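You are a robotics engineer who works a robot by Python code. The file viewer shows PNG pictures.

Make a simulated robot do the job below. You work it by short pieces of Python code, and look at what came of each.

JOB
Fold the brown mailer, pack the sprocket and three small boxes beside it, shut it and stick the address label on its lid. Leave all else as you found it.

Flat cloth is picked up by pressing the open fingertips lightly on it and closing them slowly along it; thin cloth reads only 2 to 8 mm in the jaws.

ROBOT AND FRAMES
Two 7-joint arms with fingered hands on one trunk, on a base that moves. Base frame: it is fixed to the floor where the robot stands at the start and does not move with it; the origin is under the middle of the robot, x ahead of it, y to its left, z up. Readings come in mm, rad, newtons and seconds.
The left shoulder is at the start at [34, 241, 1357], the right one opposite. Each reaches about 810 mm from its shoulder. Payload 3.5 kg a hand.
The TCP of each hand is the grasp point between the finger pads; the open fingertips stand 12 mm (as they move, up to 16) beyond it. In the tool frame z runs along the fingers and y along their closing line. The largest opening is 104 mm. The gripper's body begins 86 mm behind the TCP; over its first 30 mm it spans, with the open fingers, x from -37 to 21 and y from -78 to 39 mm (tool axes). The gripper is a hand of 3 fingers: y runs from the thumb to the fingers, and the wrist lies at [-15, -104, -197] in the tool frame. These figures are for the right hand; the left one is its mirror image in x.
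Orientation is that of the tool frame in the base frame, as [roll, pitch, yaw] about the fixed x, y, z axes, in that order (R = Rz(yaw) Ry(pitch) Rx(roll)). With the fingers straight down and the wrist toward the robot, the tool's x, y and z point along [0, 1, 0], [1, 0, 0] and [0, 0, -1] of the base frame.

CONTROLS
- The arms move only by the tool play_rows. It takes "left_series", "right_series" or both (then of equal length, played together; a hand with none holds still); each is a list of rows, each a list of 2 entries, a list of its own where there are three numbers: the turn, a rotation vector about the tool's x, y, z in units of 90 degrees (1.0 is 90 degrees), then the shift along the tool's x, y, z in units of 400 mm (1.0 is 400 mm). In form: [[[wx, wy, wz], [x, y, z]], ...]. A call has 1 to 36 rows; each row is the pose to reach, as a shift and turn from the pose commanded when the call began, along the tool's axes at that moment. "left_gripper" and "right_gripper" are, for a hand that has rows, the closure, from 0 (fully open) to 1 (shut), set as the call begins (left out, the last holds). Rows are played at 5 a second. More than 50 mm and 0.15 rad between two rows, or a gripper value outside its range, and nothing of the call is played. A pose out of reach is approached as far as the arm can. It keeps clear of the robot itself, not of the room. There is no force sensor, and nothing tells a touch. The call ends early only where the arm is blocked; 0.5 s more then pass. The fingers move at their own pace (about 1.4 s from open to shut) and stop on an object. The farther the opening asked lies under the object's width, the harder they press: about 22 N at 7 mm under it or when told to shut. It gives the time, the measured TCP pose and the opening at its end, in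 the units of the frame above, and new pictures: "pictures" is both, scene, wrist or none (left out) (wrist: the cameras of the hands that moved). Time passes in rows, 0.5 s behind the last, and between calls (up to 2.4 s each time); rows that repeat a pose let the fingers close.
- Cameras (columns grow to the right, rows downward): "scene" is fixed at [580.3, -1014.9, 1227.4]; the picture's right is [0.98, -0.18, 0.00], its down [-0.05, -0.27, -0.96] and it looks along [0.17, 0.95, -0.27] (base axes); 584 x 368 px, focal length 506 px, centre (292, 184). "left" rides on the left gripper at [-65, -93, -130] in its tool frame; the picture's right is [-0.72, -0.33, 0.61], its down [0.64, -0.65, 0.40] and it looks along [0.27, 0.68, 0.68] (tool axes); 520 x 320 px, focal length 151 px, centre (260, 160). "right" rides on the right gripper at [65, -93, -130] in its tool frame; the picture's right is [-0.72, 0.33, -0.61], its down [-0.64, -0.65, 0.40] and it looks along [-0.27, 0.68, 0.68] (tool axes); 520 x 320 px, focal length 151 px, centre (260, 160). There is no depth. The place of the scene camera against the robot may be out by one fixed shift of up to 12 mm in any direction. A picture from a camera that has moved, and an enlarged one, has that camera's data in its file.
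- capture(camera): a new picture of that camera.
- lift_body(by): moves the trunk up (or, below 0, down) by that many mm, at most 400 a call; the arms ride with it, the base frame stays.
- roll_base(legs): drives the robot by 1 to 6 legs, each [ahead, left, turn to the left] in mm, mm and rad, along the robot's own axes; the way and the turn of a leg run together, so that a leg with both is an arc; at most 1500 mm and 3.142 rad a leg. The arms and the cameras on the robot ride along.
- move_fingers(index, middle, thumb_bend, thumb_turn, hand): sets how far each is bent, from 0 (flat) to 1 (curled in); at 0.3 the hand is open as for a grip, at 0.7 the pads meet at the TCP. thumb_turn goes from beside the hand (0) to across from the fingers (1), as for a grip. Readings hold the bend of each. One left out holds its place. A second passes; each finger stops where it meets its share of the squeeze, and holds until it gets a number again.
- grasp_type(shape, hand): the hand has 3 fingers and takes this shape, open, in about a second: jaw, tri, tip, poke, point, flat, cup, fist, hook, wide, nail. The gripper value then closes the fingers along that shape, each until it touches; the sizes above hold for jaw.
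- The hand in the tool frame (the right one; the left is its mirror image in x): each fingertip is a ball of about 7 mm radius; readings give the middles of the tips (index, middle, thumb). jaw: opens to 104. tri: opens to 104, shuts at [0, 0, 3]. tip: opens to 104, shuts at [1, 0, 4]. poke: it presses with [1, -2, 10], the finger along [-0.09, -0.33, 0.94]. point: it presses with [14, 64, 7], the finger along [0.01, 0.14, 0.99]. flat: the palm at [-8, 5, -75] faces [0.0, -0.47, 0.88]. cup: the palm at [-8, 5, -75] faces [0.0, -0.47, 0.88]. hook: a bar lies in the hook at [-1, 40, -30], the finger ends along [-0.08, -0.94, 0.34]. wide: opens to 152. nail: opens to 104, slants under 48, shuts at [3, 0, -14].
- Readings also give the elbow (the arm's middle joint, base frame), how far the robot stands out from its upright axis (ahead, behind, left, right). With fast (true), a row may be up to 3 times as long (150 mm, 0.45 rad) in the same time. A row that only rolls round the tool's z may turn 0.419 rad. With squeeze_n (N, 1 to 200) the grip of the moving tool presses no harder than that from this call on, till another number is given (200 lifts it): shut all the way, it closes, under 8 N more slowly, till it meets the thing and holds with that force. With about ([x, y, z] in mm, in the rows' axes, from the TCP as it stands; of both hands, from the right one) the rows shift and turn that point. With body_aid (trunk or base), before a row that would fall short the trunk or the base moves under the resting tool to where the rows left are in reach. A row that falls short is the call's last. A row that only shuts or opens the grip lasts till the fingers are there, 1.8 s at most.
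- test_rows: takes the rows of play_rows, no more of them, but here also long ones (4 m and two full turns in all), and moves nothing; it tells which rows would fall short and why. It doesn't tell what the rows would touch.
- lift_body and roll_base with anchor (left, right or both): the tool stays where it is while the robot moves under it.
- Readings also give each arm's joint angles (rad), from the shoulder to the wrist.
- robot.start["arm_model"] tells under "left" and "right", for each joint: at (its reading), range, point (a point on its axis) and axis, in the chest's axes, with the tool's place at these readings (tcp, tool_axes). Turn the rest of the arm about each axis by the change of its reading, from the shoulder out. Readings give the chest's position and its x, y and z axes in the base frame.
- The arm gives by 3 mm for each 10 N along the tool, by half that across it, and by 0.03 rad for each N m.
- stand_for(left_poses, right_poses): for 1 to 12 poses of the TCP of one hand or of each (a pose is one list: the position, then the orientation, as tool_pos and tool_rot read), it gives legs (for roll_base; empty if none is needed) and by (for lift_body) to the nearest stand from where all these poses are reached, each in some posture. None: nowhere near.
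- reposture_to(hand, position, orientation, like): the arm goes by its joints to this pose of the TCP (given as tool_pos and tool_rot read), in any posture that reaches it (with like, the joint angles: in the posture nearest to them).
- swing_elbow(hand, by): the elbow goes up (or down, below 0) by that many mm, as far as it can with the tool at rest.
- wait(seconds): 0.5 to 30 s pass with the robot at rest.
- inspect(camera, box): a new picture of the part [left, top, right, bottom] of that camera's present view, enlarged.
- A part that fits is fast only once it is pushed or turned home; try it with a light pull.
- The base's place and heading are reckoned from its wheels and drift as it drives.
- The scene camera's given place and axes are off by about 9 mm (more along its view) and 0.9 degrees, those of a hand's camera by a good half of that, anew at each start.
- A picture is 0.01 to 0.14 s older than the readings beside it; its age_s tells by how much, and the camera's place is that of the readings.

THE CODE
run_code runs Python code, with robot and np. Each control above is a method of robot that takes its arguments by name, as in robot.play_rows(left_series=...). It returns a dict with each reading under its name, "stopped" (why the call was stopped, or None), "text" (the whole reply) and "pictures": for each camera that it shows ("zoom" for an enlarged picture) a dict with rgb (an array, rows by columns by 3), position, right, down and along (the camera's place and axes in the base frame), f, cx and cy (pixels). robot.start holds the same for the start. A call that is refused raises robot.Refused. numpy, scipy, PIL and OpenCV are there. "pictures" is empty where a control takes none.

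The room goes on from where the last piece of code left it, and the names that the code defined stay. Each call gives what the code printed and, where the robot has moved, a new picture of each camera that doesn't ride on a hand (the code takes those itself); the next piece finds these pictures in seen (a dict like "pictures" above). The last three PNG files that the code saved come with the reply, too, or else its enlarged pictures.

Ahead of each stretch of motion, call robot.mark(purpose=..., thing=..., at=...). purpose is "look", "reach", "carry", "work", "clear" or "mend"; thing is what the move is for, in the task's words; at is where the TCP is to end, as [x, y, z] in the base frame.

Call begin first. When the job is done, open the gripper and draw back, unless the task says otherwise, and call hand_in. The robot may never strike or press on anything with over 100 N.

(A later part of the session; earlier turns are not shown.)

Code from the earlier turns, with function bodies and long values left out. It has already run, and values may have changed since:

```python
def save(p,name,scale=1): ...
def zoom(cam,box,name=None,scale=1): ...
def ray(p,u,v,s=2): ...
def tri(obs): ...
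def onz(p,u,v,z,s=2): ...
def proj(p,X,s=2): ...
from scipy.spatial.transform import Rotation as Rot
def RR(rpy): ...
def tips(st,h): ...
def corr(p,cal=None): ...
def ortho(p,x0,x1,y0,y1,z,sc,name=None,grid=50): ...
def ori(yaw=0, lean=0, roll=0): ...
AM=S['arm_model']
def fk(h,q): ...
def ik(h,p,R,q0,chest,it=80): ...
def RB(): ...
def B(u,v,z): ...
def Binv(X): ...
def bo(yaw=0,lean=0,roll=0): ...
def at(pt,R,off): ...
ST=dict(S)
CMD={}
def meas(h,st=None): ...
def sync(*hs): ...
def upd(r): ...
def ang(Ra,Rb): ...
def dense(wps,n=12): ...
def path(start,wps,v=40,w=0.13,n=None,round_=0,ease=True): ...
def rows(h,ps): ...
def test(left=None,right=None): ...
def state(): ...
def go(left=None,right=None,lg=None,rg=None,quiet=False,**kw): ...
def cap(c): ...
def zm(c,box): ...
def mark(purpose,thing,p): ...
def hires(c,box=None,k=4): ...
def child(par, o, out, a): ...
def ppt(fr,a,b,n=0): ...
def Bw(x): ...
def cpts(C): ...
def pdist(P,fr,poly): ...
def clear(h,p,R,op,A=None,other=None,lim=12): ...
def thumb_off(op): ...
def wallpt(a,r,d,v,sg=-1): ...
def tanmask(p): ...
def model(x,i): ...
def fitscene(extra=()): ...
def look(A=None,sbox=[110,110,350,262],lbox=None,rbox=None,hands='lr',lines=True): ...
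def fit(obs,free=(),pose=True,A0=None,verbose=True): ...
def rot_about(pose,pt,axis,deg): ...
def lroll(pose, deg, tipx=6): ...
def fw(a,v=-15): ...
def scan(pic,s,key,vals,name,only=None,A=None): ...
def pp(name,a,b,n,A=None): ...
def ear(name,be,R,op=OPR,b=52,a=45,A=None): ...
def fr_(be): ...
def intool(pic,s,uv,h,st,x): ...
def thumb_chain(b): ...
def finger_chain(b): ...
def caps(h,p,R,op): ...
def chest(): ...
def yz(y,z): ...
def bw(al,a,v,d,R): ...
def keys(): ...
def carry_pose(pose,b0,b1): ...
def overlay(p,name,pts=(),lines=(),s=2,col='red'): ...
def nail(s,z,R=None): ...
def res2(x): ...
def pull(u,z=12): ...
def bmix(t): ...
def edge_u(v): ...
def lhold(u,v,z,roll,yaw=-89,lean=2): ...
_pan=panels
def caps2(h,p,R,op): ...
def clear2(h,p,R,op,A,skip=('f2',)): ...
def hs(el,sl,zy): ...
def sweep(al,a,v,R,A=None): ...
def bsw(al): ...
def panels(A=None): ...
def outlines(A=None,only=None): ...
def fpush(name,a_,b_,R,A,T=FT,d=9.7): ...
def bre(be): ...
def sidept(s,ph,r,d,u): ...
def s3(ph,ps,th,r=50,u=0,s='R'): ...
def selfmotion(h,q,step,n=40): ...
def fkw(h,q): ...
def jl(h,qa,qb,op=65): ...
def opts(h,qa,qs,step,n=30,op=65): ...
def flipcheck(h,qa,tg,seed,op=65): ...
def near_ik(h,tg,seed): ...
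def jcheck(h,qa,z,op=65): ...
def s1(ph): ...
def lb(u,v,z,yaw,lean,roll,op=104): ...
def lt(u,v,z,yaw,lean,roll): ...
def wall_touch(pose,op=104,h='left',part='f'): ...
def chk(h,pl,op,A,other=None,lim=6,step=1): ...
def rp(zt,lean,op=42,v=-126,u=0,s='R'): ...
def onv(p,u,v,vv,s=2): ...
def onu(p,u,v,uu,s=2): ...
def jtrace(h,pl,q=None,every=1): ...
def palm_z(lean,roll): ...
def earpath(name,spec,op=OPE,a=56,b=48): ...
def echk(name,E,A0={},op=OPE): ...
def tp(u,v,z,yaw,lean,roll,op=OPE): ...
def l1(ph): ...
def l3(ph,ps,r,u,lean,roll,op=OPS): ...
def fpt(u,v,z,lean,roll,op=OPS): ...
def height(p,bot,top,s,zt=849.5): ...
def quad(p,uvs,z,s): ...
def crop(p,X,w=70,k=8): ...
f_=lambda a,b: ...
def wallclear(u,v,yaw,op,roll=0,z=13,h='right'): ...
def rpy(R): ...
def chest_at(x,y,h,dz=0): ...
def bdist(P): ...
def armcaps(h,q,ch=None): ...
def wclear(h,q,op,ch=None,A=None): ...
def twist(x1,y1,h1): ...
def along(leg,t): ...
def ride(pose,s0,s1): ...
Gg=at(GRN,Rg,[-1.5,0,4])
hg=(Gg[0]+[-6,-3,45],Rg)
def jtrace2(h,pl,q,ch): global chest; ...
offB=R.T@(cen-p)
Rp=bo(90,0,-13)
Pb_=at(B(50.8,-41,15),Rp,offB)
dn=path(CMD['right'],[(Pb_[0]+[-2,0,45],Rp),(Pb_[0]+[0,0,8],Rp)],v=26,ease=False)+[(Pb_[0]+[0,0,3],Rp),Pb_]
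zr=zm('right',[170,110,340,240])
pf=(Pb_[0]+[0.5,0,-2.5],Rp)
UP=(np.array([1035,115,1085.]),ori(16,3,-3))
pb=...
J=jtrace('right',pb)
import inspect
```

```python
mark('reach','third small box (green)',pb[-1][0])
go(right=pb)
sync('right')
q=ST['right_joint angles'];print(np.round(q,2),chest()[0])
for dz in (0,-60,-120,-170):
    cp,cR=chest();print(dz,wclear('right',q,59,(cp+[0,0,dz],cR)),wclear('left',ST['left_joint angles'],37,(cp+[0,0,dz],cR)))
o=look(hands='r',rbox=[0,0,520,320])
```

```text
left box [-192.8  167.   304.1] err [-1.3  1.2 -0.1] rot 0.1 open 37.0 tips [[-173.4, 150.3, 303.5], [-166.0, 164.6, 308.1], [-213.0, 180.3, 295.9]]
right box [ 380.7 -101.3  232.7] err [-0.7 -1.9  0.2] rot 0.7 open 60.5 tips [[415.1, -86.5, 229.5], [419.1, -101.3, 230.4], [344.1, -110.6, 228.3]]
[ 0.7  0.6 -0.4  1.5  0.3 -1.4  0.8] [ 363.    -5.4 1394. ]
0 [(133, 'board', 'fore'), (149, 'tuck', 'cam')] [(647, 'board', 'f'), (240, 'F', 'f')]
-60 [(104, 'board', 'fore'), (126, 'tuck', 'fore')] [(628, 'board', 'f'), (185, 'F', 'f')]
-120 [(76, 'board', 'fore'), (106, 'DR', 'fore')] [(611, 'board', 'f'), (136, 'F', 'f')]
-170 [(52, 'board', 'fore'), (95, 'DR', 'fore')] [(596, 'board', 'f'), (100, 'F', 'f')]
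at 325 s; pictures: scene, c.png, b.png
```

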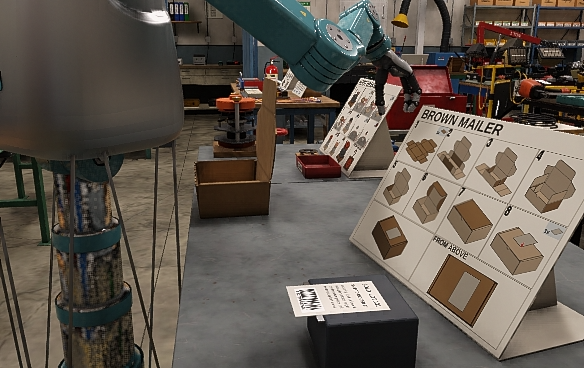

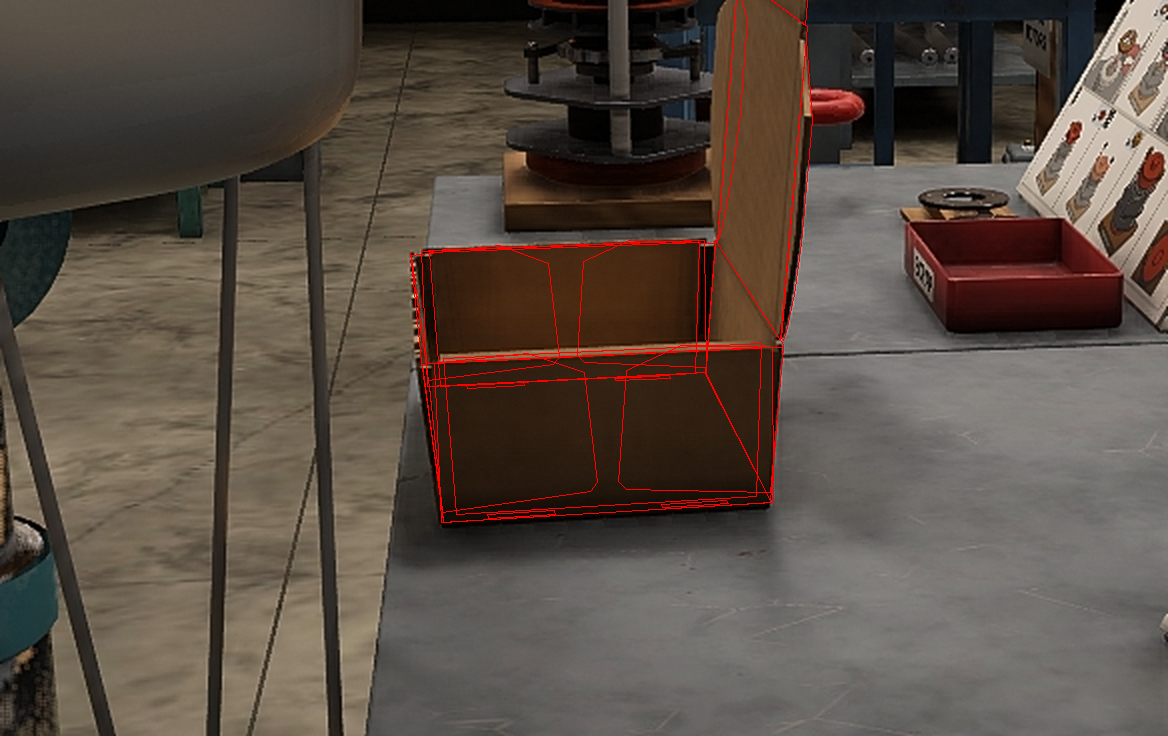

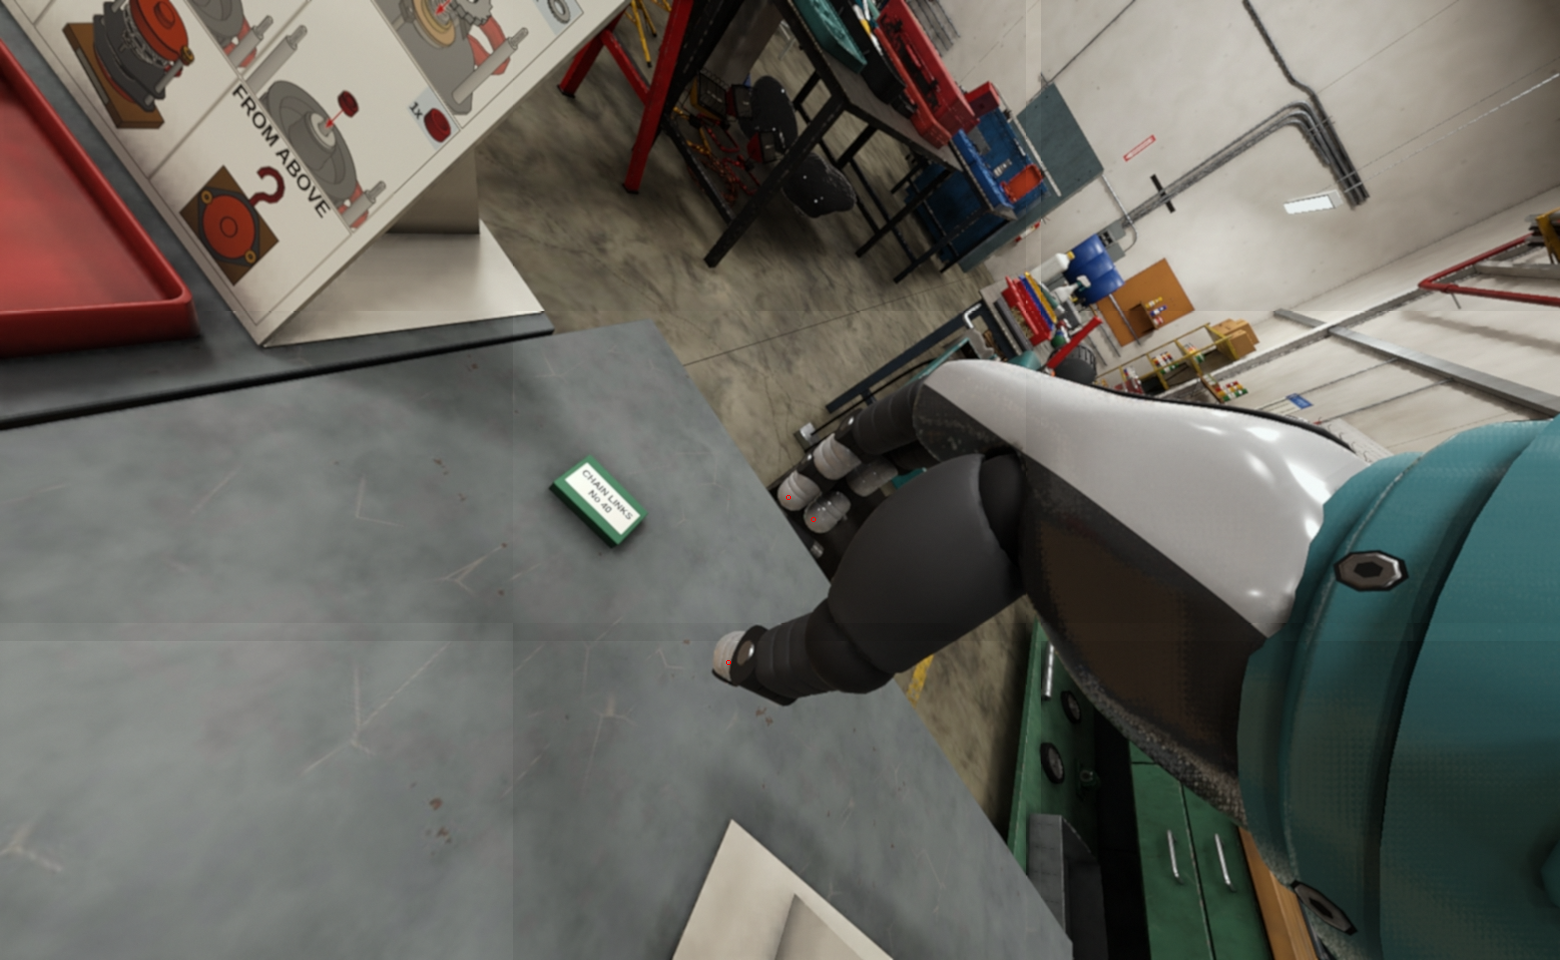

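```python
mark('reach','third small box (green)',Gg[0])
r=upd(robot.lift_body(by=-170));sync();state();print(chest(),meas('right')[0])
q=ST['right_joint angles'];print(np.round(q,2),wclear('right',q,59))
o=look(hands='r',rbox=[100,60,340,260],sbox=[0,0,400,252])
```

```text
left box [-193.1  167.3  135.8] err [0. 0. 0.] rot 0.0 open 37.0 tips [[-173.7, 150.6, 135.2], [-166.3, 164.9, 139.8], [-213.3, 180.6, 127.6]]
right box [ 382.3 -100.5   64.4] err [0. 0. 0.] rot 0.0 open 60.5 tips [[416.8, -85.9, 61.4], [420.7, -100.8, 62.3], [345.7, -109.6, 59.7]]
(array([ 384.4,   18. , 1224. ]), array([[ 0.7, -0.7,  0.1],
       [ 0.7,  0.7,  0.1],
       [-0.1,  0. ,  1. ]])) [1035.9  113.9  916.9]
[ 0.6  0.5 -0.2  1.7  0.1 -1.5  0.6] [(49, 'board', 'fore'), (79, 'DR', 'fore')]
at 327 s; pictures: scene, c.png, b.png
```

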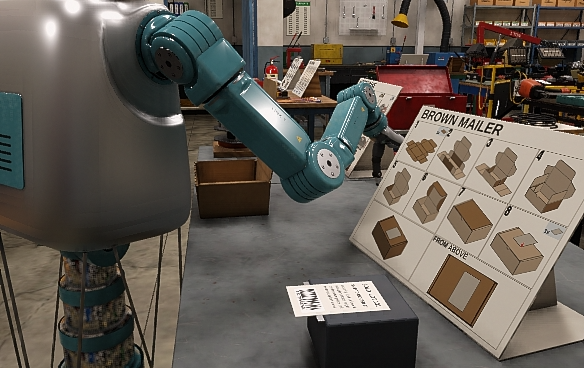

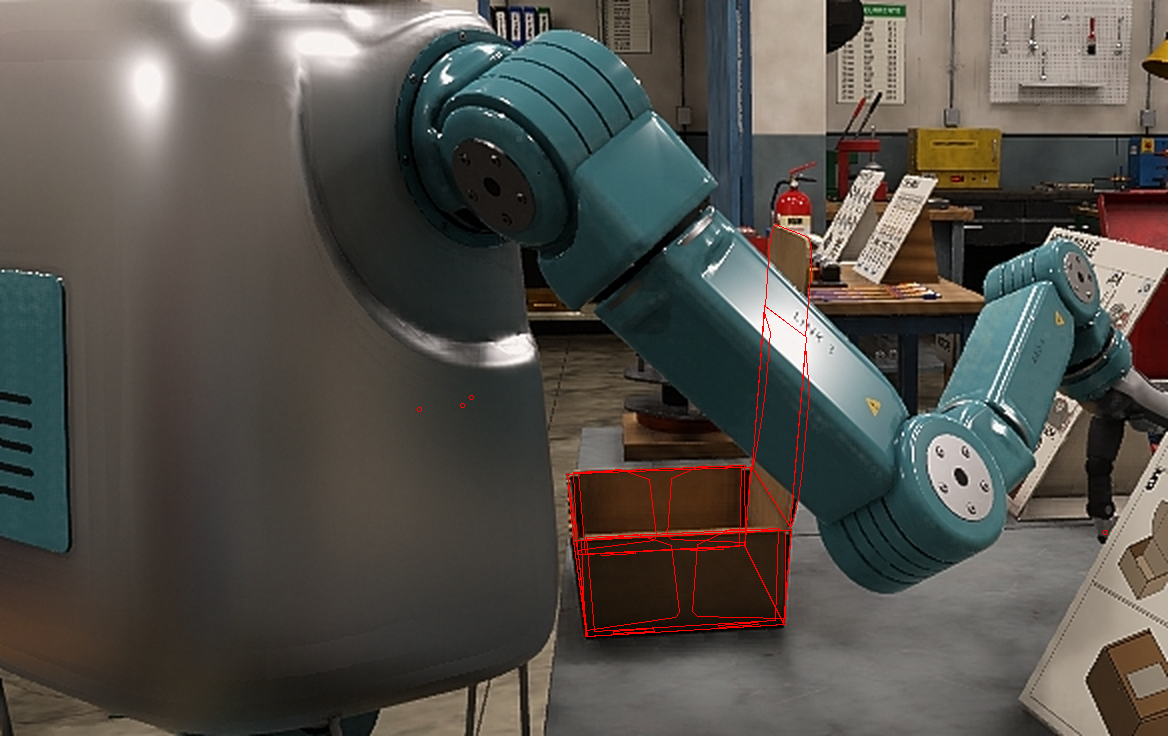

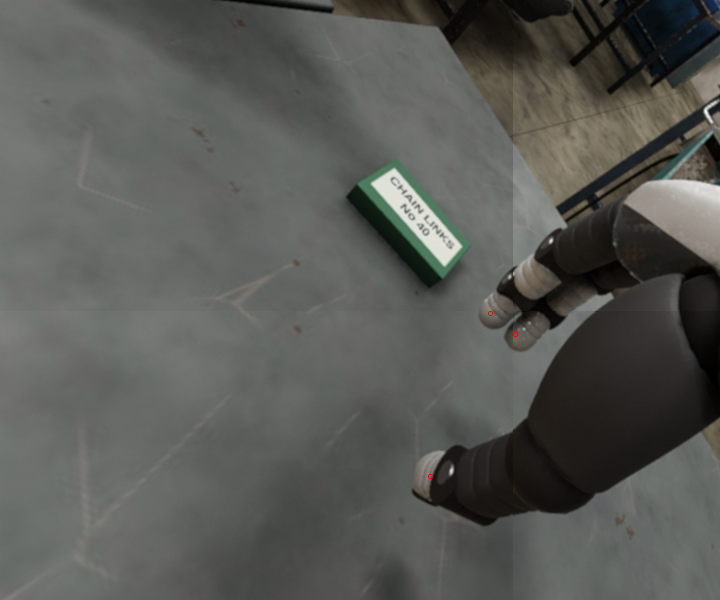

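```python
p=corr(o['r'])
Q=quad(p,[(396,160),(470,244),(441,278),(358,184)],862,1)
print(height(p,(430,287),(441,278),1), height(p,(347,197),(358,184),1))
pl=path(CMD['right'],[hg,Gg],v=35,round_=4)
test(right=pl)
J=jtrace('right',pl)
for q,ps in zip(J,pl): print(ps[0].round(),q.round(2).tolist(),wclear('right',q,59))
print(ST['right_fingertips'], ST['right_elbow'] if 'right_elbow' in ST else [k for k in ST])
```

```text
[[1143.7, 228.6], [1156.3, 161.1], [1114.5, 154.0], [1104.1, 221.9]] c [1129.7  191.4  862. ] len [40.2 68.7 42.4 68.7] dir [   9.6  -79.4 -170.4   98.8]
(array([1115.7,  153.4,  849.5]), np.float64(11.418541224211026)) (array([1103.7,  221.6,  849.5]), np.float64(12.894639484036588))
every row is in reach
right fingertips at the last pose, as now bent (base frame): [[1166.0, 206.0, 859.0], [1169.0, 190.0, 860.0], [1093.0, 187.0, 858.0]]
[1048.  125.  916.] [0.66, 0.51, -0.2, 1.59, 0.13, -1.5, 0.62] [(49, 'board', 'fore'), (75, 'DR', 'fore')]
[1073.  146.  914.] [0.77, 0.46, -0.24, 1.4, 0.09, -1.44, 0.62] [(54, 'board', 'fore'), (64, 'DR', 'fore')]
[1097.  167.  911.] [0.9, 0.41, -0.27, 1.18, 0.06, -1.36, 0.62] [(67, 'board', 'fore'), (43, 'DR', 'upper')]
[1121.  188.  909.] [1.04, 0.35, -0.3, 0.9, 0.02, -1.24, 0.63] [(88, 'board', 'fore'), (26, 'DR', 'upper')]
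[1128.  193.  880.] [1.08, 0.31, -0.31, 0.72, -0.0, -1.11, 0.65] [(95, 'board', 'fore'), (20, 'DR', 'upper')]
[1130.  194.  864.] [1.1, 0.3, -0.32, 0.62, -0.02, -1.04, 0.66] [(98, 'board', 'fore'), (18, 'DR', 'upper')]
[[5.6, 36.9, 4.4], [-9.8, 37.0, 4.3], [0.6, -37.9, 2.9]] [782.3, -138.4, 1000.4]
at 327 s; pictures: scene
```

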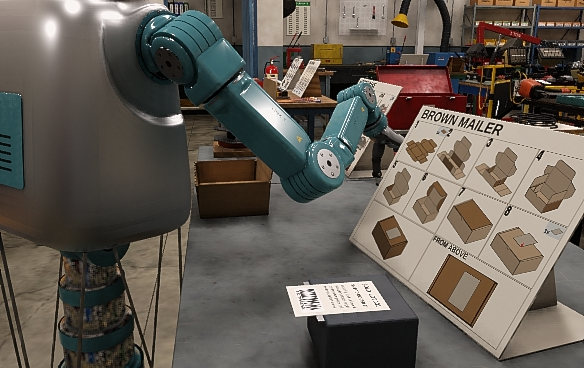

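```python
d=np.array([-0.6,-1.2,0]);Gg=(Gg[0]+d,Gg[1]);hg=(hg[0]+d-[0,0,8],hg[1])
pl=path(CMD['right'],[hg,Gg],v=32,round_=4)
mark('reach','third small box (green)',Gg[0])
go(right=pl);print(tips(ST,'right'),ST['right_joint angles'],ST['right_elbow'])
o=look(hands='r',rbox=[160,100,340,260],sbox=[150,50,450,240])
```

```text
left box [-192.5  167.3  134.9] err [ 0.6  0.  -0.9] rot 0.0 open 37.0 tips [[-173.1, 150.6, 134.3], [-165.7, 164.9, 138.9], [-212.7, 180.6, 126.7]]
right box [477.5 -23.5  11.3] err [-0.4  0.2  0.1] rot 0.3 open 60.4 tips [[513.2, -12.5, 7.9], [515.7, -27.7, 8.7], [440.1, -28.9, 7.1]]
[[1164.9  204.7  860.4]
 [1167.7  189.6  861.2]
 [1092.1  186.7  859.6]] [1.079, 0.298, -0.305, 0.658, -0.017, -1.049, 0.661] [806.7, -11.1, 1077.2]
at 329 s; pictures: scene, c.png, b.png
```

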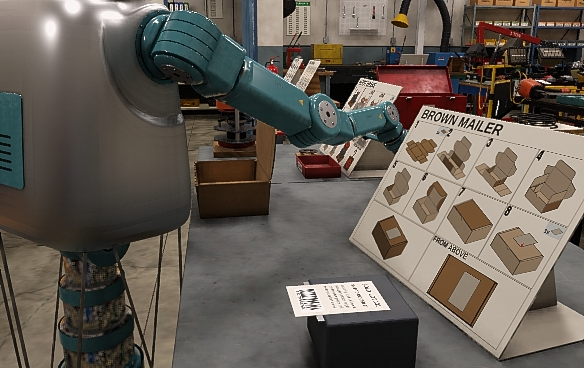

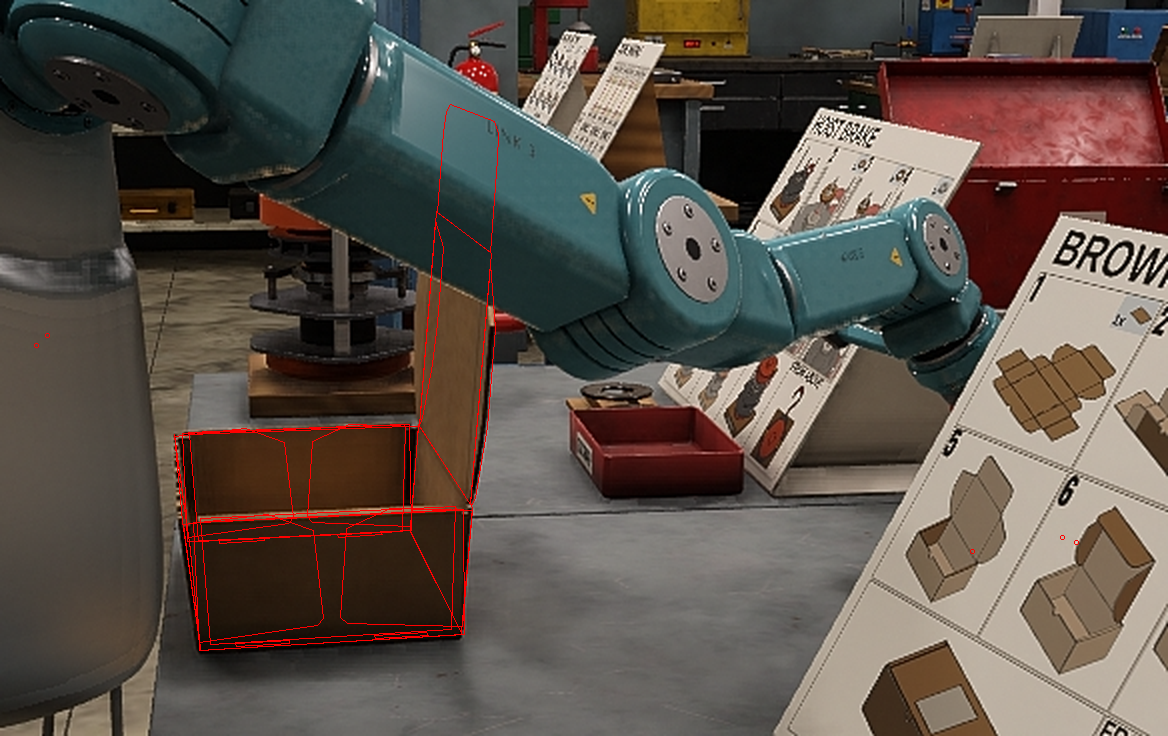

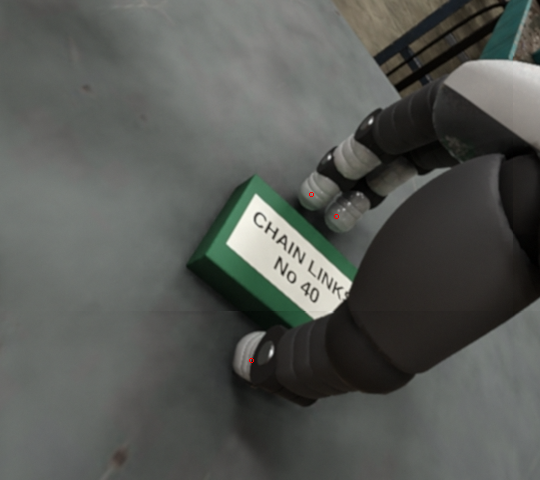

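```python
G2=(Gg[0]-[0,0,2.2],Gg[1])
go(right=[G2]*3,rg=0.8,squeeze_n=10);print(tips(ST,'right'))
o=look(hands='r',rbox=[160,100,340,260],sbox=[150,50,450,240])
```

```text
left box [-192.9  167.2  134.7] err [ 0.2 -0.1 -1.1] rot 0.1 open 37.0 tips [[-173.5, 150.5, 134.1], [-166.1, 164.8, 138.7], [-213.1, 180.5, 126.5]]
right box [477.7 -23.2  11.1] err [-0.2  0.6  2.1] rot 0.4 open 35.3 tips [[497.9, -14.2, 7.4], [500.5, -30.3, 7.5], [448.3, -29.5, 6.5]]
[[1149.6  202.7  859.9]
 [1152.6  186.6  860. ]
 [1100.4  186.3  859. ]]
at 330 s; pictures: scene, c.png, b.png
```

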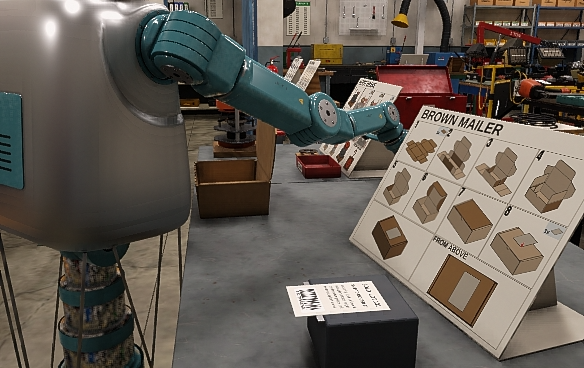

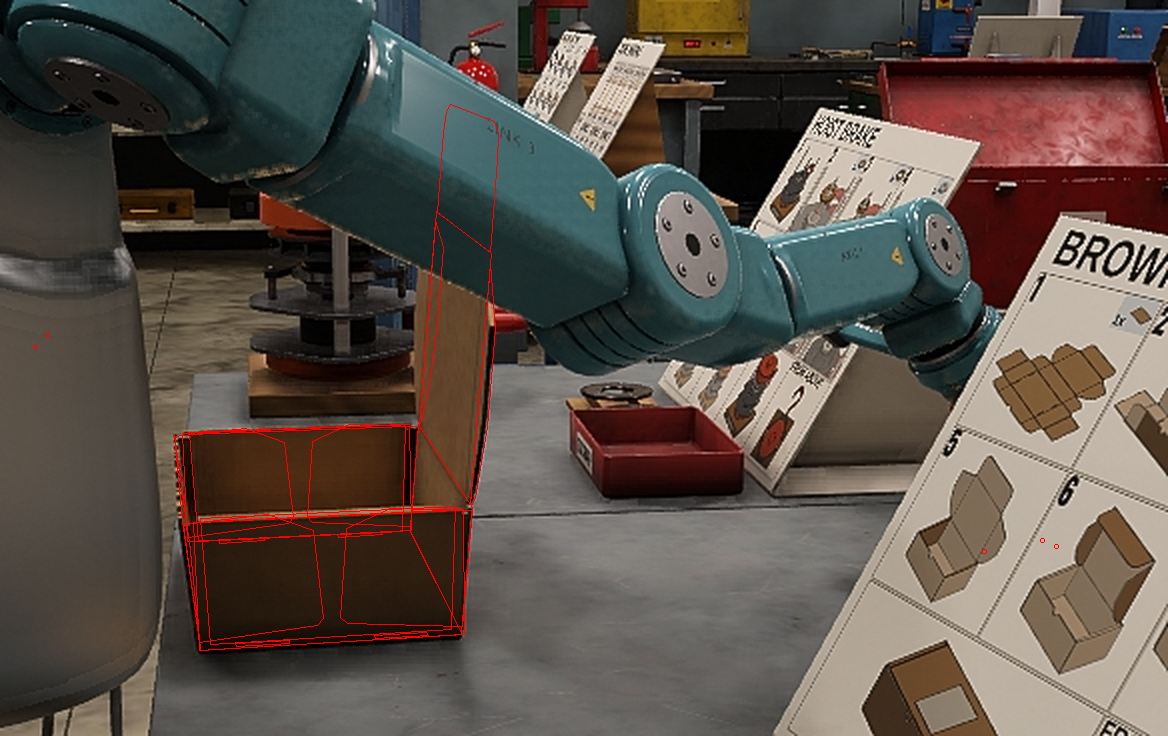

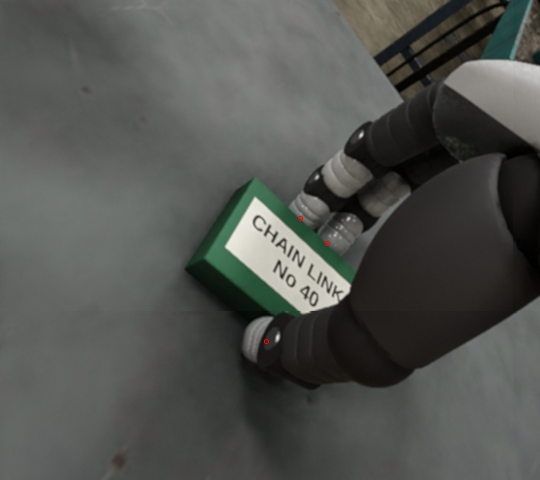

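```python
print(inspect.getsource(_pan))
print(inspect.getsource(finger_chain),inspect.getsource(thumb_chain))
print(finger_chain(.7),thumb_chain(.7),finger_chain(.3),thumb_chain(.3))
print(np.array(AM['right']['range']).round(2).tolist(),np.array(AM['left']['range']).round(2).tolist())
print(ST['left_joint angles'],ST['robot x, y, heading'],chest(),[ (k,ST[k]) for k in ST if 'stand' in k or 'ahead' in k])
print(robot.start['chest position'])
z=hires('scene',[345,95,584,368],4);save(z,'a.png',1)
```

```text
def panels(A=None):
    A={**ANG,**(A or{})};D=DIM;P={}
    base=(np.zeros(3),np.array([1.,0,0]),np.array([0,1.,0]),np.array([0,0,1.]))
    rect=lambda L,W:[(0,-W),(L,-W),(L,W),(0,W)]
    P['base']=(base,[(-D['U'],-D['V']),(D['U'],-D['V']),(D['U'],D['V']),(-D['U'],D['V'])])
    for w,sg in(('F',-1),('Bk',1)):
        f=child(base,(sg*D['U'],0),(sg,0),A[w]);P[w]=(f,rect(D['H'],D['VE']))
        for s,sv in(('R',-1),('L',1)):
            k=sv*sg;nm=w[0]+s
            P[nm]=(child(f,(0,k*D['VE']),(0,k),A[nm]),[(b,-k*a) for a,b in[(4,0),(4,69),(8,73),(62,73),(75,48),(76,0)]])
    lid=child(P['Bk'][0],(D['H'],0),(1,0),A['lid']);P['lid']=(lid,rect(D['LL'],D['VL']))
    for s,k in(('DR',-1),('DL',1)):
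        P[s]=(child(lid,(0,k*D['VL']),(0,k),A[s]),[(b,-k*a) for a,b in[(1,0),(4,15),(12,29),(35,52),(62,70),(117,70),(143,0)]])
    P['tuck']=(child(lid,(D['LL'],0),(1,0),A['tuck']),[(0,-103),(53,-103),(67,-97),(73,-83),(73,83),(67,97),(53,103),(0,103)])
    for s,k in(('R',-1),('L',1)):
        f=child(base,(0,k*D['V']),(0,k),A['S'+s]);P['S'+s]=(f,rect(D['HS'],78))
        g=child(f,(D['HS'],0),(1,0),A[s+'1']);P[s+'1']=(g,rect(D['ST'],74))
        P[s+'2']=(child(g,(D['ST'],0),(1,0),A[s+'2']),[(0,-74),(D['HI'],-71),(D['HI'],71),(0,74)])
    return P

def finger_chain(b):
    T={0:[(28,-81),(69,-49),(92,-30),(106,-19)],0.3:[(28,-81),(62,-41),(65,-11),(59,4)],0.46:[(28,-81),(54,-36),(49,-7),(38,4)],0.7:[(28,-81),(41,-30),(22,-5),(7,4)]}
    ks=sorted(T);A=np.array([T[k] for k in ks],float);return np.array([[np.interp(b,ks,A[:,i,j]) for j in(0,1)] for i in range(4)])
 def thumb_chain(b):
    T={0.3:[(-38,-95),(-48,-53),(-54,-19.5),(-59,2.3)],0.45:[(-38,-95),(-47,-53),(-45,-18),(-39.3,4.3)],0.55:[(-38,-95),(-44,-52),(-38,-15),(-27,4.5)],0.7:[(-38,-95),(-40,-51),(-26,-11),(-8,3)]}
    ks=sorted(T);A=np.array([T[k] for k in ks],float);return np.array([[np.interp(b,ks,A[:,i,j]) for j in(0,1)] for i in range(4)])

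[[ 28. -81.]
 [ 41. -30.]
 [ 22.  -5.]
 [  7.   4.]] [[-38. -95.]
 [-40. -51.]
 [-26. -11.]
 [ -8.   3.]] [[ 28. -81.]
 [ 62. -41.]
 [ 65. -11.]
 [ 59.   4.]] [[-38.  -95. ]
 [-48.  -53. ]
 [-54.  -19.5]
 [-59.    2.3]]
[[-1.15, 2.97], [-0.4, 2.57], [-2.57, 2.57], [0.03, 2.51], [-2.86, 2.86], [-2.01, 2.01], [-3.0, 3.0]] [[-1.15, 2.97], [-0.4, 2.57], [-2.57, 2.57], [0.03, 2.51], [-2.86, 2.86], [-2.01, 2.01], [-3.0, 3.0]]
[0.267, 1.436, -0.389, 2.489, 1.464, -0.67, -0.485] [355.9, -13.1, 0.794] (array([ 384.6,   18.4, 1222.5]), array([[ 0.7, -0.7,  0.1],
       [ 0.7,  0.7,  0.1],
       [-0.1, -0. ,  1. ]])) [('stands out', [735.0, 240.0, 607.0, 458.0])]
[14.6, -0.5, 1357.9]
at 330 s; pictures: a.png
```

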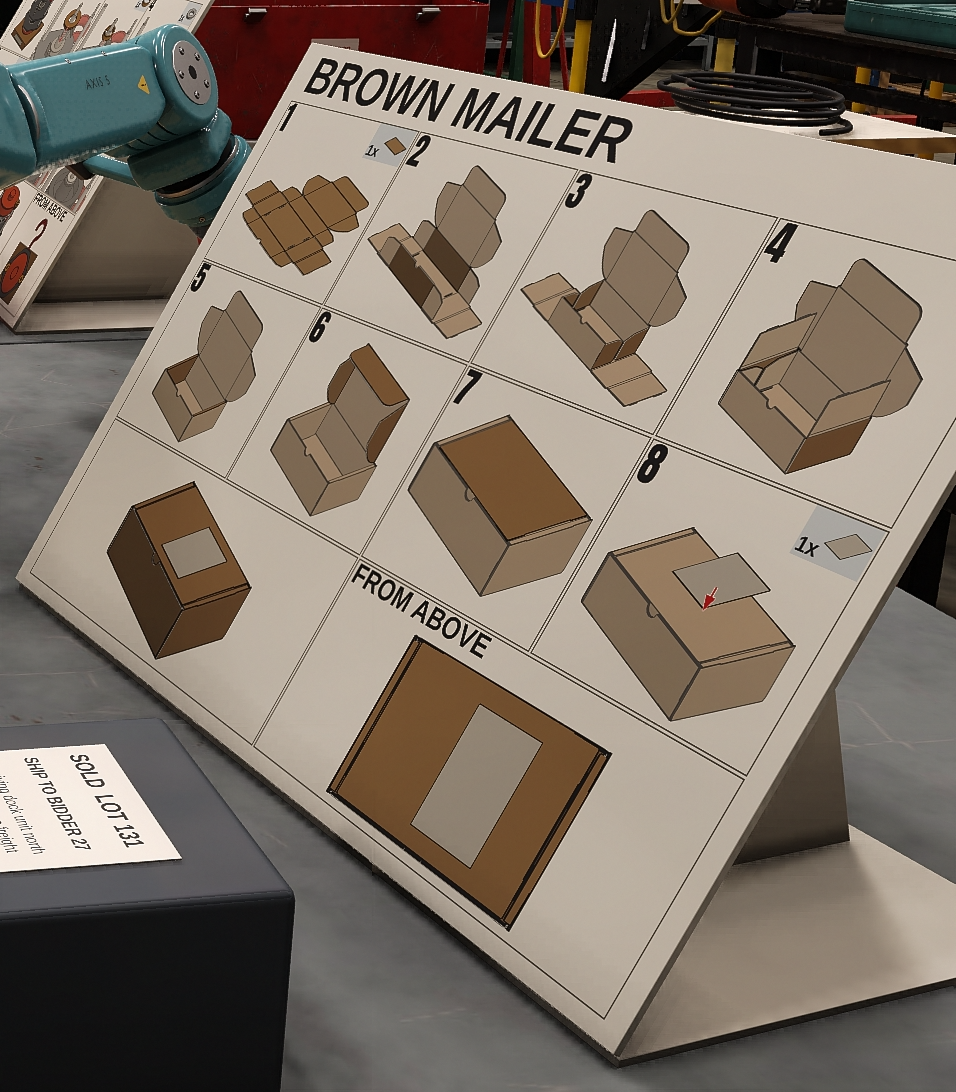

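```python
def tipp(h,X,yaw,lean,roll=0,off=(6,7,4)):
    s=1 if h=='right' else -1
    return at(X,bo(s*yaw,lean,s*roll),[off[0]*s,off[1],off[2]])
PO={'right':[('green',(B(37,45,13),bo(90,0,-3))),('hover',(B(30,45,120),bo(90,0,-3))),('tuck0',tipp('right',B(112,10,285),70,25)),('tuck1',tipp('right',B(45,10,232),70,25)),
 ('DR0',tipp('right',B(104,-163,185),45,55)),('DR1',tipp('right',B(35,-112,190),45,55)),('low',tipp('right',B(-42,-112,102),45,55)),('tk',tp(-95,0,125,20,25,0,60)),('press',(B(-50,0,88),bo(20,15,0)))],
 'left':[('stop',tipp('left',B(85,50,185),50,70)),('DL0',tipp('left',B(120,163,185),45,55)),('DL1',tipp('left',B(35,112,190),45,55)),('low',tipp('left',B(-42,112,102),45,55))]}
def chest0(x,y,dz,bow):
    return np.array([x+14.6+bow*350,y,1358+dz]),Rot.from_euler('y',bow).as_matrix()
print(np.round(chest()[1],3), robot.start['chest axes'])
for st in [(257,199,0,0),(200,180,-60,.04),(170,170,-80,.05),(170,120,-80,.05),(150,170,-140,.09)]:
    print('stand',st);ch=chest0(*st)
    for h in PO:
        q=[.5,.5,-.2,1.7,.1,-1.2,0] if h=='right' else [.5,.8,-.2,1.9,0,-.8,0]
        for n,ps in PO[h]:
            q,e,a,P=ik(h,*ps,q,ch);print('  ',h[0],n,q.round(2).tolist(),round(e,1),round(a,1),'elb',P[3].round(),'wr',P[5].round())
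```

```text
[[ 0.7 -0.7  0.1]
 [ 0.7  0.7  0.1]
 [-0.1 -0.   1. ]] [[0.9993, 0.0, -0.0381], [0.0, 1.0, 0.0], [0.0381, 0.0, 0.9993]]
stand (257, 199, 0, 0)
   r green [0.76, 0.1, -1.21, 1.02, 1.26, -0.87, -0.97] 0.0 0.0 elb [ 508.  -44. 1146.] wr [ 695.  148. 1063.]
   r hover [0.94, 0.25, -1.29, 1.42, 1.26, -0.99, -0.62] 0.0 0.0 elb [ 538.  -88. 1188.] wr [ 688.  147. 1170.]
   r tuck0 [0.94, 0.46, -0.93, 1.59, 1.44, -0.86, -0.49] 0.0 0.0 elb [ 529. -155. 1207.] wr [ 723.   36. 1273.]
   r tuck1 [0.74, 0.56, -0.96, 1.84, 1.26, -0.76, -0.37] 0.0 0.0 elb [ 485. -182. 1172.] wr [ 656.   34. 1220.]
   r DR0 [0.06, 0.35, -0.07, 1.58, 1.93, -0.74, -1.54] 0.0 0.0 elb [ 337. -143. 1076.] wr [ 616. -134. 1062.]
   r DR1 [-0.18, 0.29, -0.09, 1.88, 1.77, -0.64, -1.46] 0.0 0.0 elb [ 269. -124. 1067.] wr [ 546.  -85. 1067.]
   r low [-0.39, 0.12, 0.03, 1.73, 1.96, -0.86, -1.91] 0.0 0.0 elb [ 205.  -80. 1070.] wr [469. -87. 979.]
   r tk [-0.13, 0.21, -0.93, 2.18, -0.58, -1.02, 0.65] 0.0 0.0 elb [ 269.  -83. 1059.] wr [ 426.  137. 1131.]
   r press [0.1, 0.31, -1.03, 2.03, -0.38, -1.13, 0.8] 0.0 0.0 elb [ 334. -109. 1066.] wr [ 465.  136. 1104.]
   l stop [0.25, 0.54, -0.8, 1.45, 0.18, 0.63, 0.4] 0.0 0.0 elb [ 379.  578. 1103.] wr [ 601.  443. 1002.]
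   l DL0 [0.33, 0.85, -0.8, 1.56, 0.2, 0.42, 0.63] 0.0 0.0 elb [ 379.  653. 1162.] wr [ 617.  545. 1062.]
   l DL1 [0.03, 0.86, -0.69, 1.91, 0.49, 0.25, 0.17] 0.0 0.0 elb [ 321.  655. 1147.] wr [ 533.  492. 1067.]
   l low [-0.03, 0.87, -0.96, 1.75, 0.7, 0.59, -0.17] 0.0 0.0 elb [ 301.  654. 1144.] wr [456. 491. 979.]
stand (200, 180, -60, 0.04)
   r green [0.97, 0.02, -1.23, 0.92, 1.37, -0.94, -0.96] 0.0 0.0 elb [ 497.  -41. 1125.] wr [ 695.  148. 1063.]
   r hover [1.17, 0.16, -1.31, 1.26, 1.43, -1.04, -0.66] 0.0 0.0 elb [ 525.  -80. 1174.] wr [ 688.  147. 1170.]
   r tuck0 [1.19, 0.35, -0.95, 1.37, 1.54, -0.93, -0.52] 0.0 0.0 elb [ 522. -141. 1193.] wr [ 723.   36. 1273.]
   r tuck1 [1.0, 0.48, -0.99, 1.7, 1.36, -0.83, -0.34] 0.0 0.0 elb [ 487. -178. 1151.] wr [ 656.   34. 1220.]
   r DR0 [0.27, 0.37, -0.14, 1.62, 1.75, -0.67, -1.27] 0.0 0.0 elb [ 340. -166. 1028.] wr [ 616. -134. 1062.]
   r DR1 [0.08, 0.44, -0.28, 1.93, 1.56, -0.45, -1.05] 0.0 0.0 elb [ 287. -183. 1023.] wr [ 546.  -85. 1067.]
   r low [-0.24, 0.24, -0.11, 1.88, 1.83, -0.64, -1.62] 0.0 0.0 elb [ 194. -128. 1007.] wr [469. -87. 979.]
   r tk [0.18, 0.14, -0.97, 2.21, -0.42, -1.28, 0.62] 0.0 0.0 elb [ 308.  -80. 1001.] wr [ 426.  137. 1131.]
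   r press [0.37, 0.24, -1.05, 2.05, -0.2, -1.32, 0.78] 0.0 0.0 elb [ 359. -109. 1019.] wr [ 465.  136. 1104.]
   l stop [0.42, 0.61, -0.77, 1.52, 0.15, 0.52, 0.57] 0.0 0.0 elb [ 363.  576. 1064.] wr [ 601.  443. 1002.]
   l DL0 [0.57, 0.92, -0.86, 1.55, 0.11, 0.37, 0.87] 0.0 0.0 elb [ 366.  646. 1133.] wr [ 617.  545. 1062.]
   l DL1 [0.23, 0.93, -0.66, 1.95, 0.33, 0.14, 0.5] 0.0 0.0 elb [ 308.  652. 1111.] wr [ 533.  492. 1067.]
   l low [0.01, 0.94, -0.77, 1.89, 0.64, 0.41, 0.0] 0.0 0.0 elb [ 263.  651. 1102.] wr [456. 491. 979.]
stand (170, 170, -80, 0.05)
   r green [1.07, -0.07, -1.22, 0.73, 1.46, -0.97, -1.06] 0.0 0.0 elb [ 482.  -22. 1129.] wr [ 695.  148. 1063.]
   r hover [1.25, 0.08, -1.3, 1.1, 1.51, -1.06, -0.74] 0.0 0.0 elb [ 507.  -66. 1174.] wr [ 688.  147. 1170.]
   r tuck0 [1.29, 0.26, -0.95, 1.19, 1.6, -0.96, -0.6] 0.0 0.0 elb [ 509. -126. 1195.] wr [ 723.   36. 1273.]
   r tuck1 [1.1, 0.41, -1.0, 1.57, 1.43, -0.85, -0.38] 0.0 0.0 elb [ 478. -169. 1148.] wr [ 656.   34. 1220.]
   r DR0 [0.38, 0.35, -0.17, 1.56, 1.69, -0.67, -1.2] 0.0 0.0 elb [ 342. -168. 1016.] wr [ 616. -134. 1062.]
   r DR1 [0.23, 0.48, -0.38, 1.89, 1.48, -0.39, -0.89] 0.0 0.0 elb [ 297. -202. 1014.] wr [ 546.  -85. 1067.]
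   r low [-0.13, 0.32, -0.21, 1.89, 1.79, -0.52, -1.5] 0.0 0.0 elb [ 199. -158.  988.] wr [469. -87. 979.]
   r tk [0.34, 0.12, -0.98, 2.16, -0.34, -1.34, 0.65] 0.0 0.0 elb [323. -82. 992.] wr [ 426.  137. 1131.]
   r press [0.55, 0.24, -1.11, 2.0, -0.1, -1.36, 0.85] 0.0 0.0 elb [ 376. -116. 1020.] wr [ 465.  136. 1104.]
   l stop [0.52, 0.61, -0.78, 1.47, 0.13, 0.52, 0.65] 0.0 0.0 elb [ 357.  568. 1056.] wr [ 601.  443. 1002.]
   l DL0 [0.69, 0.9, -0.9, 1.47, 0.02, 0.4, 1.01] 0.0 0.0 elb [ 359.  633. 1124.] wr [ 617.  545. 1062.]
   l DL1 [0.35, 0.94, -0.68, 1.9, 0.08, 0.14, 0.83] 0.0 0.0 elb [ 301.  644. 1101.] wr [ 533.  492. 1067.]
   l low [0.02, 0.9, -0.63, 1.89, 0.37, 0.33, 0.31] 0.0 0.0 elb [ 239.  637. 1076.] wr [456. 491. 979.]
stand (170, 120, -80, 0.05)
   r green [1.15, -0.38, -1.14, 0.22, 1.51, -0.94, -1.29] 0.5 0.1 elb [ 468.   16. 1164.] wr [ 694.  147. 1063.]
   r hover [1.29, -0.09, -1.34, 0.9, 1.54, -1.03, -0.77] 0.0 0.0 elb [ 505.  -65. 1185.] wr [ 688.  147. 1170.]
   r tuck0 [1.35, 0.15, -1.05, 1.1, 1.61, -0.88, -0.56] 0.0 0.0 elb [ 517. -142. 1209.] wr [ 723.   36. 1273.]
   r tuck1 [1.18, 0.3, -1.11, 1.5, 1.38, -0.77, -0.3] 0.0 0.0 elb [ 494. -186. 1161.] wr [ 656.   34. 1220.]
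   r DR0 [0.42, 0.34, -0.34, 1.58, 1.63, -0.52, -1.12] 0.0 0.0 elb [ 351. -213. 1019.] wr [ 616. -134. 1062.]
   r DR1 [0.35, 0.5, -0.61, 1.88, 1.08, -0.24, -0.48] 0.0 0.0 elb [ 324. -250. 1023.] wr [ 546.  -85. 1067.]
   r low [0.19, 0.64, -0.84, 1.88, 0.88, 0.13, -0.35] 0.0 0.0 elb [ 277. -284. 1028.] wr [469. -87. 979.]
   r tk [0.45, 0.02, -1.11, 2.01, -0.38, -1.39, 0.77] 0.0 0.0 elb [ 353. -101. 1004.] wr [ 426.  137. 1131.]
   r press [0.69, 0.12, -1.26, 1.86, -0.09, -1.39, 1.0] 0.0 0.0 elb [ 410. -131. 1039.] wr [ 465.  136. 1104.]
   l stop [0.5, 0.7, -0.74, 1.43, 0.1, 0.61, 0.75] 0.0 0.0 elb [ 347.  540. 1067.] wr [ 601.  443. 1002.]
   l DL0 [0.69, 0.96, -0.89, 1.37, 0.0, 0.54, 1.07] 0.0 0.0 elb [ 352.  594. 1135.] wr [ 617.  545. 1062.]
   l DL1 [0.33, 1.06, -0.66, 1.84, 0.17, 0.29, 0.82] 0.0 0.0 elb [ 289.  615. 1126.] wr [ 533.  492. 1067.]
   l low [0.06, 1.06, -0.71, 1.82, 0.52, 0.49, 0.28] 0.0 0.0 elb [ 246.  615. 1114.] wr [456. 491. 979.]
stand (150, 170, -140, 0.09)
   r green [1.2, -0.0, -1.24, 0.9, 1.47, -1.04, -0.91] 0.0 0.0 elb [ 491.  -42. 1091.] wr [ 695.  148. 1063.]
   r hover [1.41, 0.09, -1.3, 1.12, 1.59, -1.13, -0.69] 0.0 0.0 elb [ 511.  -69. 1149.] wr [ 688.  147. 1170.]
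   r tuck0 [1.46, 0.24, -0.95, 1.12, 1.65, -1.02, -0.56] 0.0 0.0 elb [ 512. -119. 1174.] wr [ 723.   36. 1273.]
   r tuck1 [1.28, 0.41, -1.0, 1.56, 1.49, -0.91, -0.31] 0.0 0.0 elb [ 488. -168. 1124.] wr [ 656.   34. 1220.]
   r DR0 [0.51, 0.43, -0.22, 1.66, 1.56, -0.64, -0.92] 0.0 0.0 elb [ 356. -190.  975.] wr [ 616. -134. 1062.]
   r DR1 [0.41, 0.59, -0.44, 2.0, 1.17, -0.39, -0.41] 0.0 0.0 elb [ 322. -229.  981.] wr [ 546.  -85. 1067.]
   r low [0.21, 0.81, -0.69, 2.06, 0.93, 0.03, -0.25] 0.0 0.0 elb [ 265. -277. 1000.] wr [469. -87. 979.]
   r tk [0.6, 0.1, -1.0, 2.23, -0.2, -1.57, 0.69] 0.0 0.0 elb [376. -78. 959.] wr [ 426.  137. 1131.]
   r press [0.84, 0.26, -1.19, 2.09, 0.09, -1.52, 0.98] 0.0 0.0 elb [ 427. -123. 1006.] wr [ 465.  136. 1104.]
   l stop [0.64, 0.69, -0.79, 1.62, 0.19, 0.37, 0.7] 0.0 0.0 elb [ 362.  586. 1017.] wr [ 601.  443. 1002.]
   l DL0 [0.89, 0.99, -0.99, 1.57, 0.03, 0.31, 1.14] 0.0 0.0 elb [ 360.  650. 1099.] wr [ 617.  545. 1062.]
   l DL1 [0.56, 1.04, -0.74, 2.01, 0.13, 0.03, 0.93] 0.0 0.0 elb [ 311.  662. 1076.] wr [ 533.  492. 1067.]
   l low [0.06, 0.98, -0.54, 2.06, 0.47, 0.18, 0.31] 0.0 0.0 elb [ 236.  653. 1036.] wr [456. 491. 979.]
at 330 s; pictures: none, as the robot has not moved
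```

```python
pl=path(CMD['right'],[(Gg[0]+[-4,-3,30],Gg[1]),((1045,122,922),ori(16,3,-3))],v=30,round_=4)
J=jtrace('right',pl);print([wclear('right',q,38) for q in J])
mark('carry','third small box (green)',pl[-1][0])
go(right=pl)
o=look(hands='r',rbox=[160,100,340,260],sbox=[150,50,450,240])
```

```text
[[(93, 'board', 'fore'), (19, 'DR', 'upper')], [(83, 'board', 'fore'), (26, 'DR', 'upper')], [(66, 'board', 'fore'), (43, 'DR', 'upper')], [(55, 'board', 'fore'), (62, 'DR', 'fore')], [(49, 'board', 'fore'), (73, 'DR', 'fore')], [(49, 'board', 'fore'), (77, 'DR', 'fore')]]
left box [-192.1  167.5  134.7] err [ 1.   0.2 -1.1] rot 0.1 open 37.0 tips [[-172.7, 150.8, 134.1], [-165.3, 165.1, 138.6], [-212.3, 180.8, 126.5]]
right box [391.  -91.9  66.5] err [-0.6  0.7 -3. ] rot 0.1 open 33.7 tips [[410.4, -81.5, 62.9], [414.5, -96.6, 63.4], [362.9, -100.3, 62.0]]
at 332 s; pictures: scene, c.png, b.png
```

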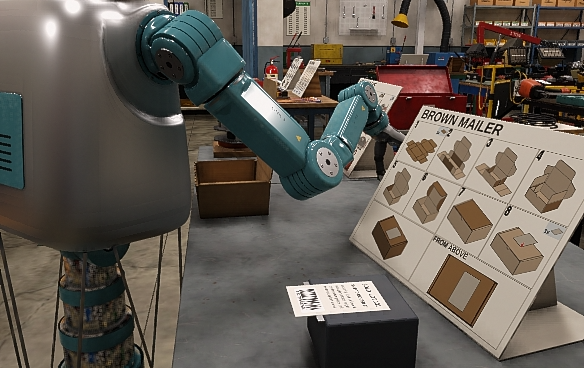

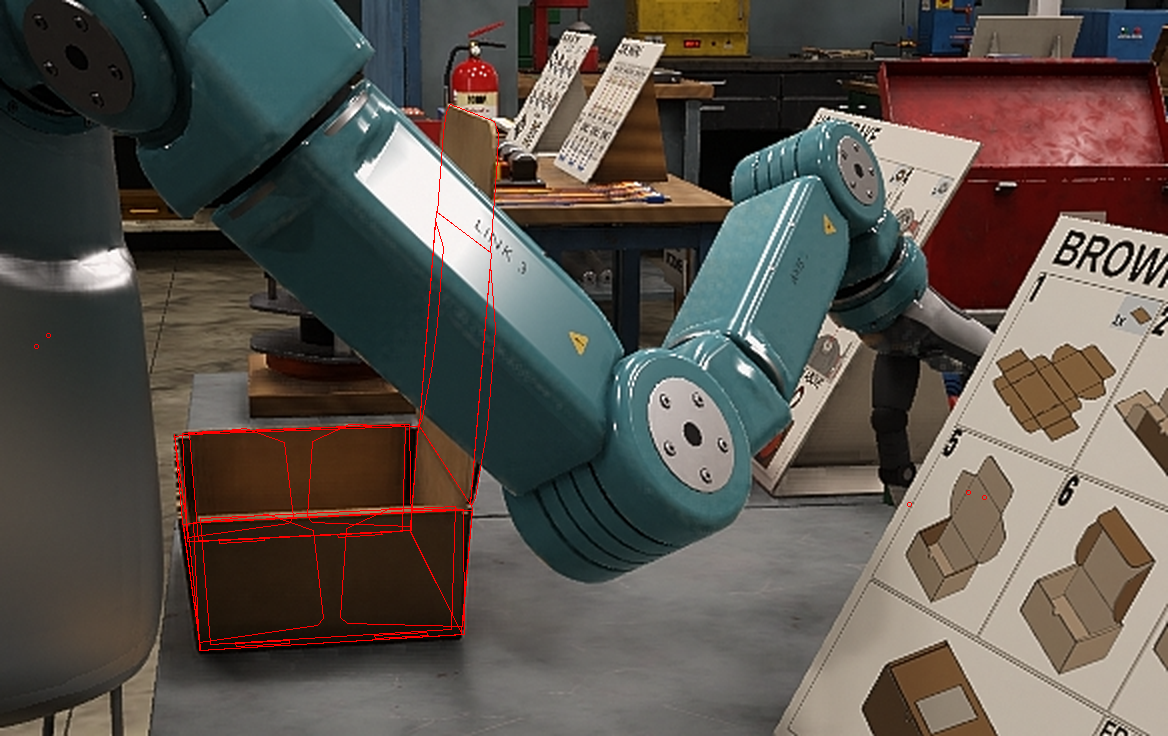

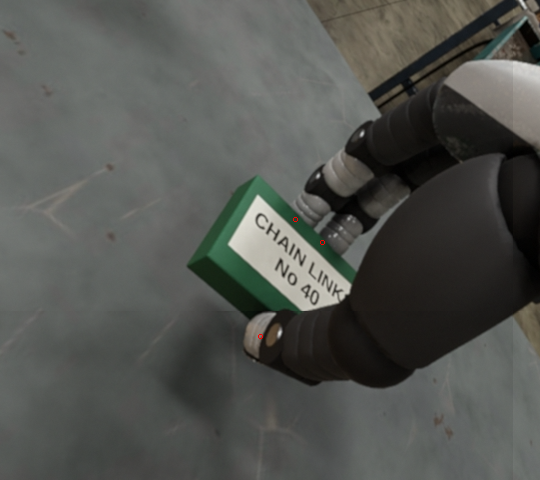

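```python
r=upd(robot.lift_body(by=90));sync();state();print(chest()[0],meas('right')[0],meas('left')[0])
leg=twist(190,195,1.2);print(leg)
for TP_,yw in(((895,5,990),50),((900,10,1000),60),((930,30,1000),50),((870,-10,1000),65)):
    pl=path(CMD['right'],[(TP_,ori(yw,3,-3))],v=35)
    J=jtrace('right',pl);print(TP_,J[-1].round(2).tolist(),[min(wclear('right',q,38)[i][0] for q in J) for i in(0,1)])
    print('  ',[[x[0] for x in wclear('right',J[-1],38,chest_at(*along(leg,t)))] for t in np.linspace(0,1,9)])
print([[x[0] for x in wclear('left',ST['left_joint angles'],38,chest_at(*along(leg,t)))] for t in np.linspace(0,1,9)])
print([np.round(along(leg,t)).tolist() for t in np.linspace(0,1,5)])
```

```text
left box [-191.6  167.   223.9] err [0. 0. 0.] rot 0.0 open 37.0 tips [[-172.2, 150.3, 223.3], [-164.8, 164.5, 227.8], [-211.8, 180.3, 215.7]]
right box [391.9 -91.6 156.9] err [0. 0. 0.] rot 0.0 open 34.0 tips [[411.3, -81.2, 153.3], [415.4, -96.4, 153.7], [363.8, -100.0, 152.5]]
[ 371.4    4.3 1312.2] [1045.3  123.  1009.4] [ 456.3  368.8 1076.4]
[-71.61927039845251, 263.31426205137217, -0.773056048976068]
(895, 5, 990) [-0.12, 0.58, 0.3, 2.24, 0.61, -1.4, 0.06] [86, 69]
   [[86, 79], [78, 91], [73, 98], [90, 97], [122, 108], [159, 125], [198, 146], [238, 172], [277, 201]]
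(900, 10, 1000) [-0.07, 0.6, 0.33, 2.18, 0.78, -1.41, -0.14] [85, 70]
   [[85, 100], [83, 111], [80, 101], [94, 98], [122, 103], [158, 116], [196, 137], [236, 164], [276, 193]]
(930, 30, 1000) [0.06, 0.58, 0.23, 2.11, 0.6, -1.44, 0.03] [91, 70]
   [[91, 89], [77, 88], [63, 98], [64, 115], [89, 115], [126, 126], [165, 143], [206, 164], [246, 190]]
(870, -10, 1000) [-0.21, 0.6, 0.42, 2.28, 0.87, -1.4, -0.21] [87, 70]
   [[87, 107], [93, 91], [102, 84], [123, 85], [154, 97], [190, 118], [228, 145], [266, 175], [305, 206]]
[[623, 167], [622, 165], [621, 163], [620, 162], [618, 160], [615, 158], [611, 156], [606, 154], [601, 152]]
[[356.0, -13.0, 45.0], [300.0, 26.0, 34.0], [253.0, 75.0, 23.0], [215.0, 132.0, 12.0], [190.0, 195.0, 1.0]]
at 334 s; pictures: scene
```

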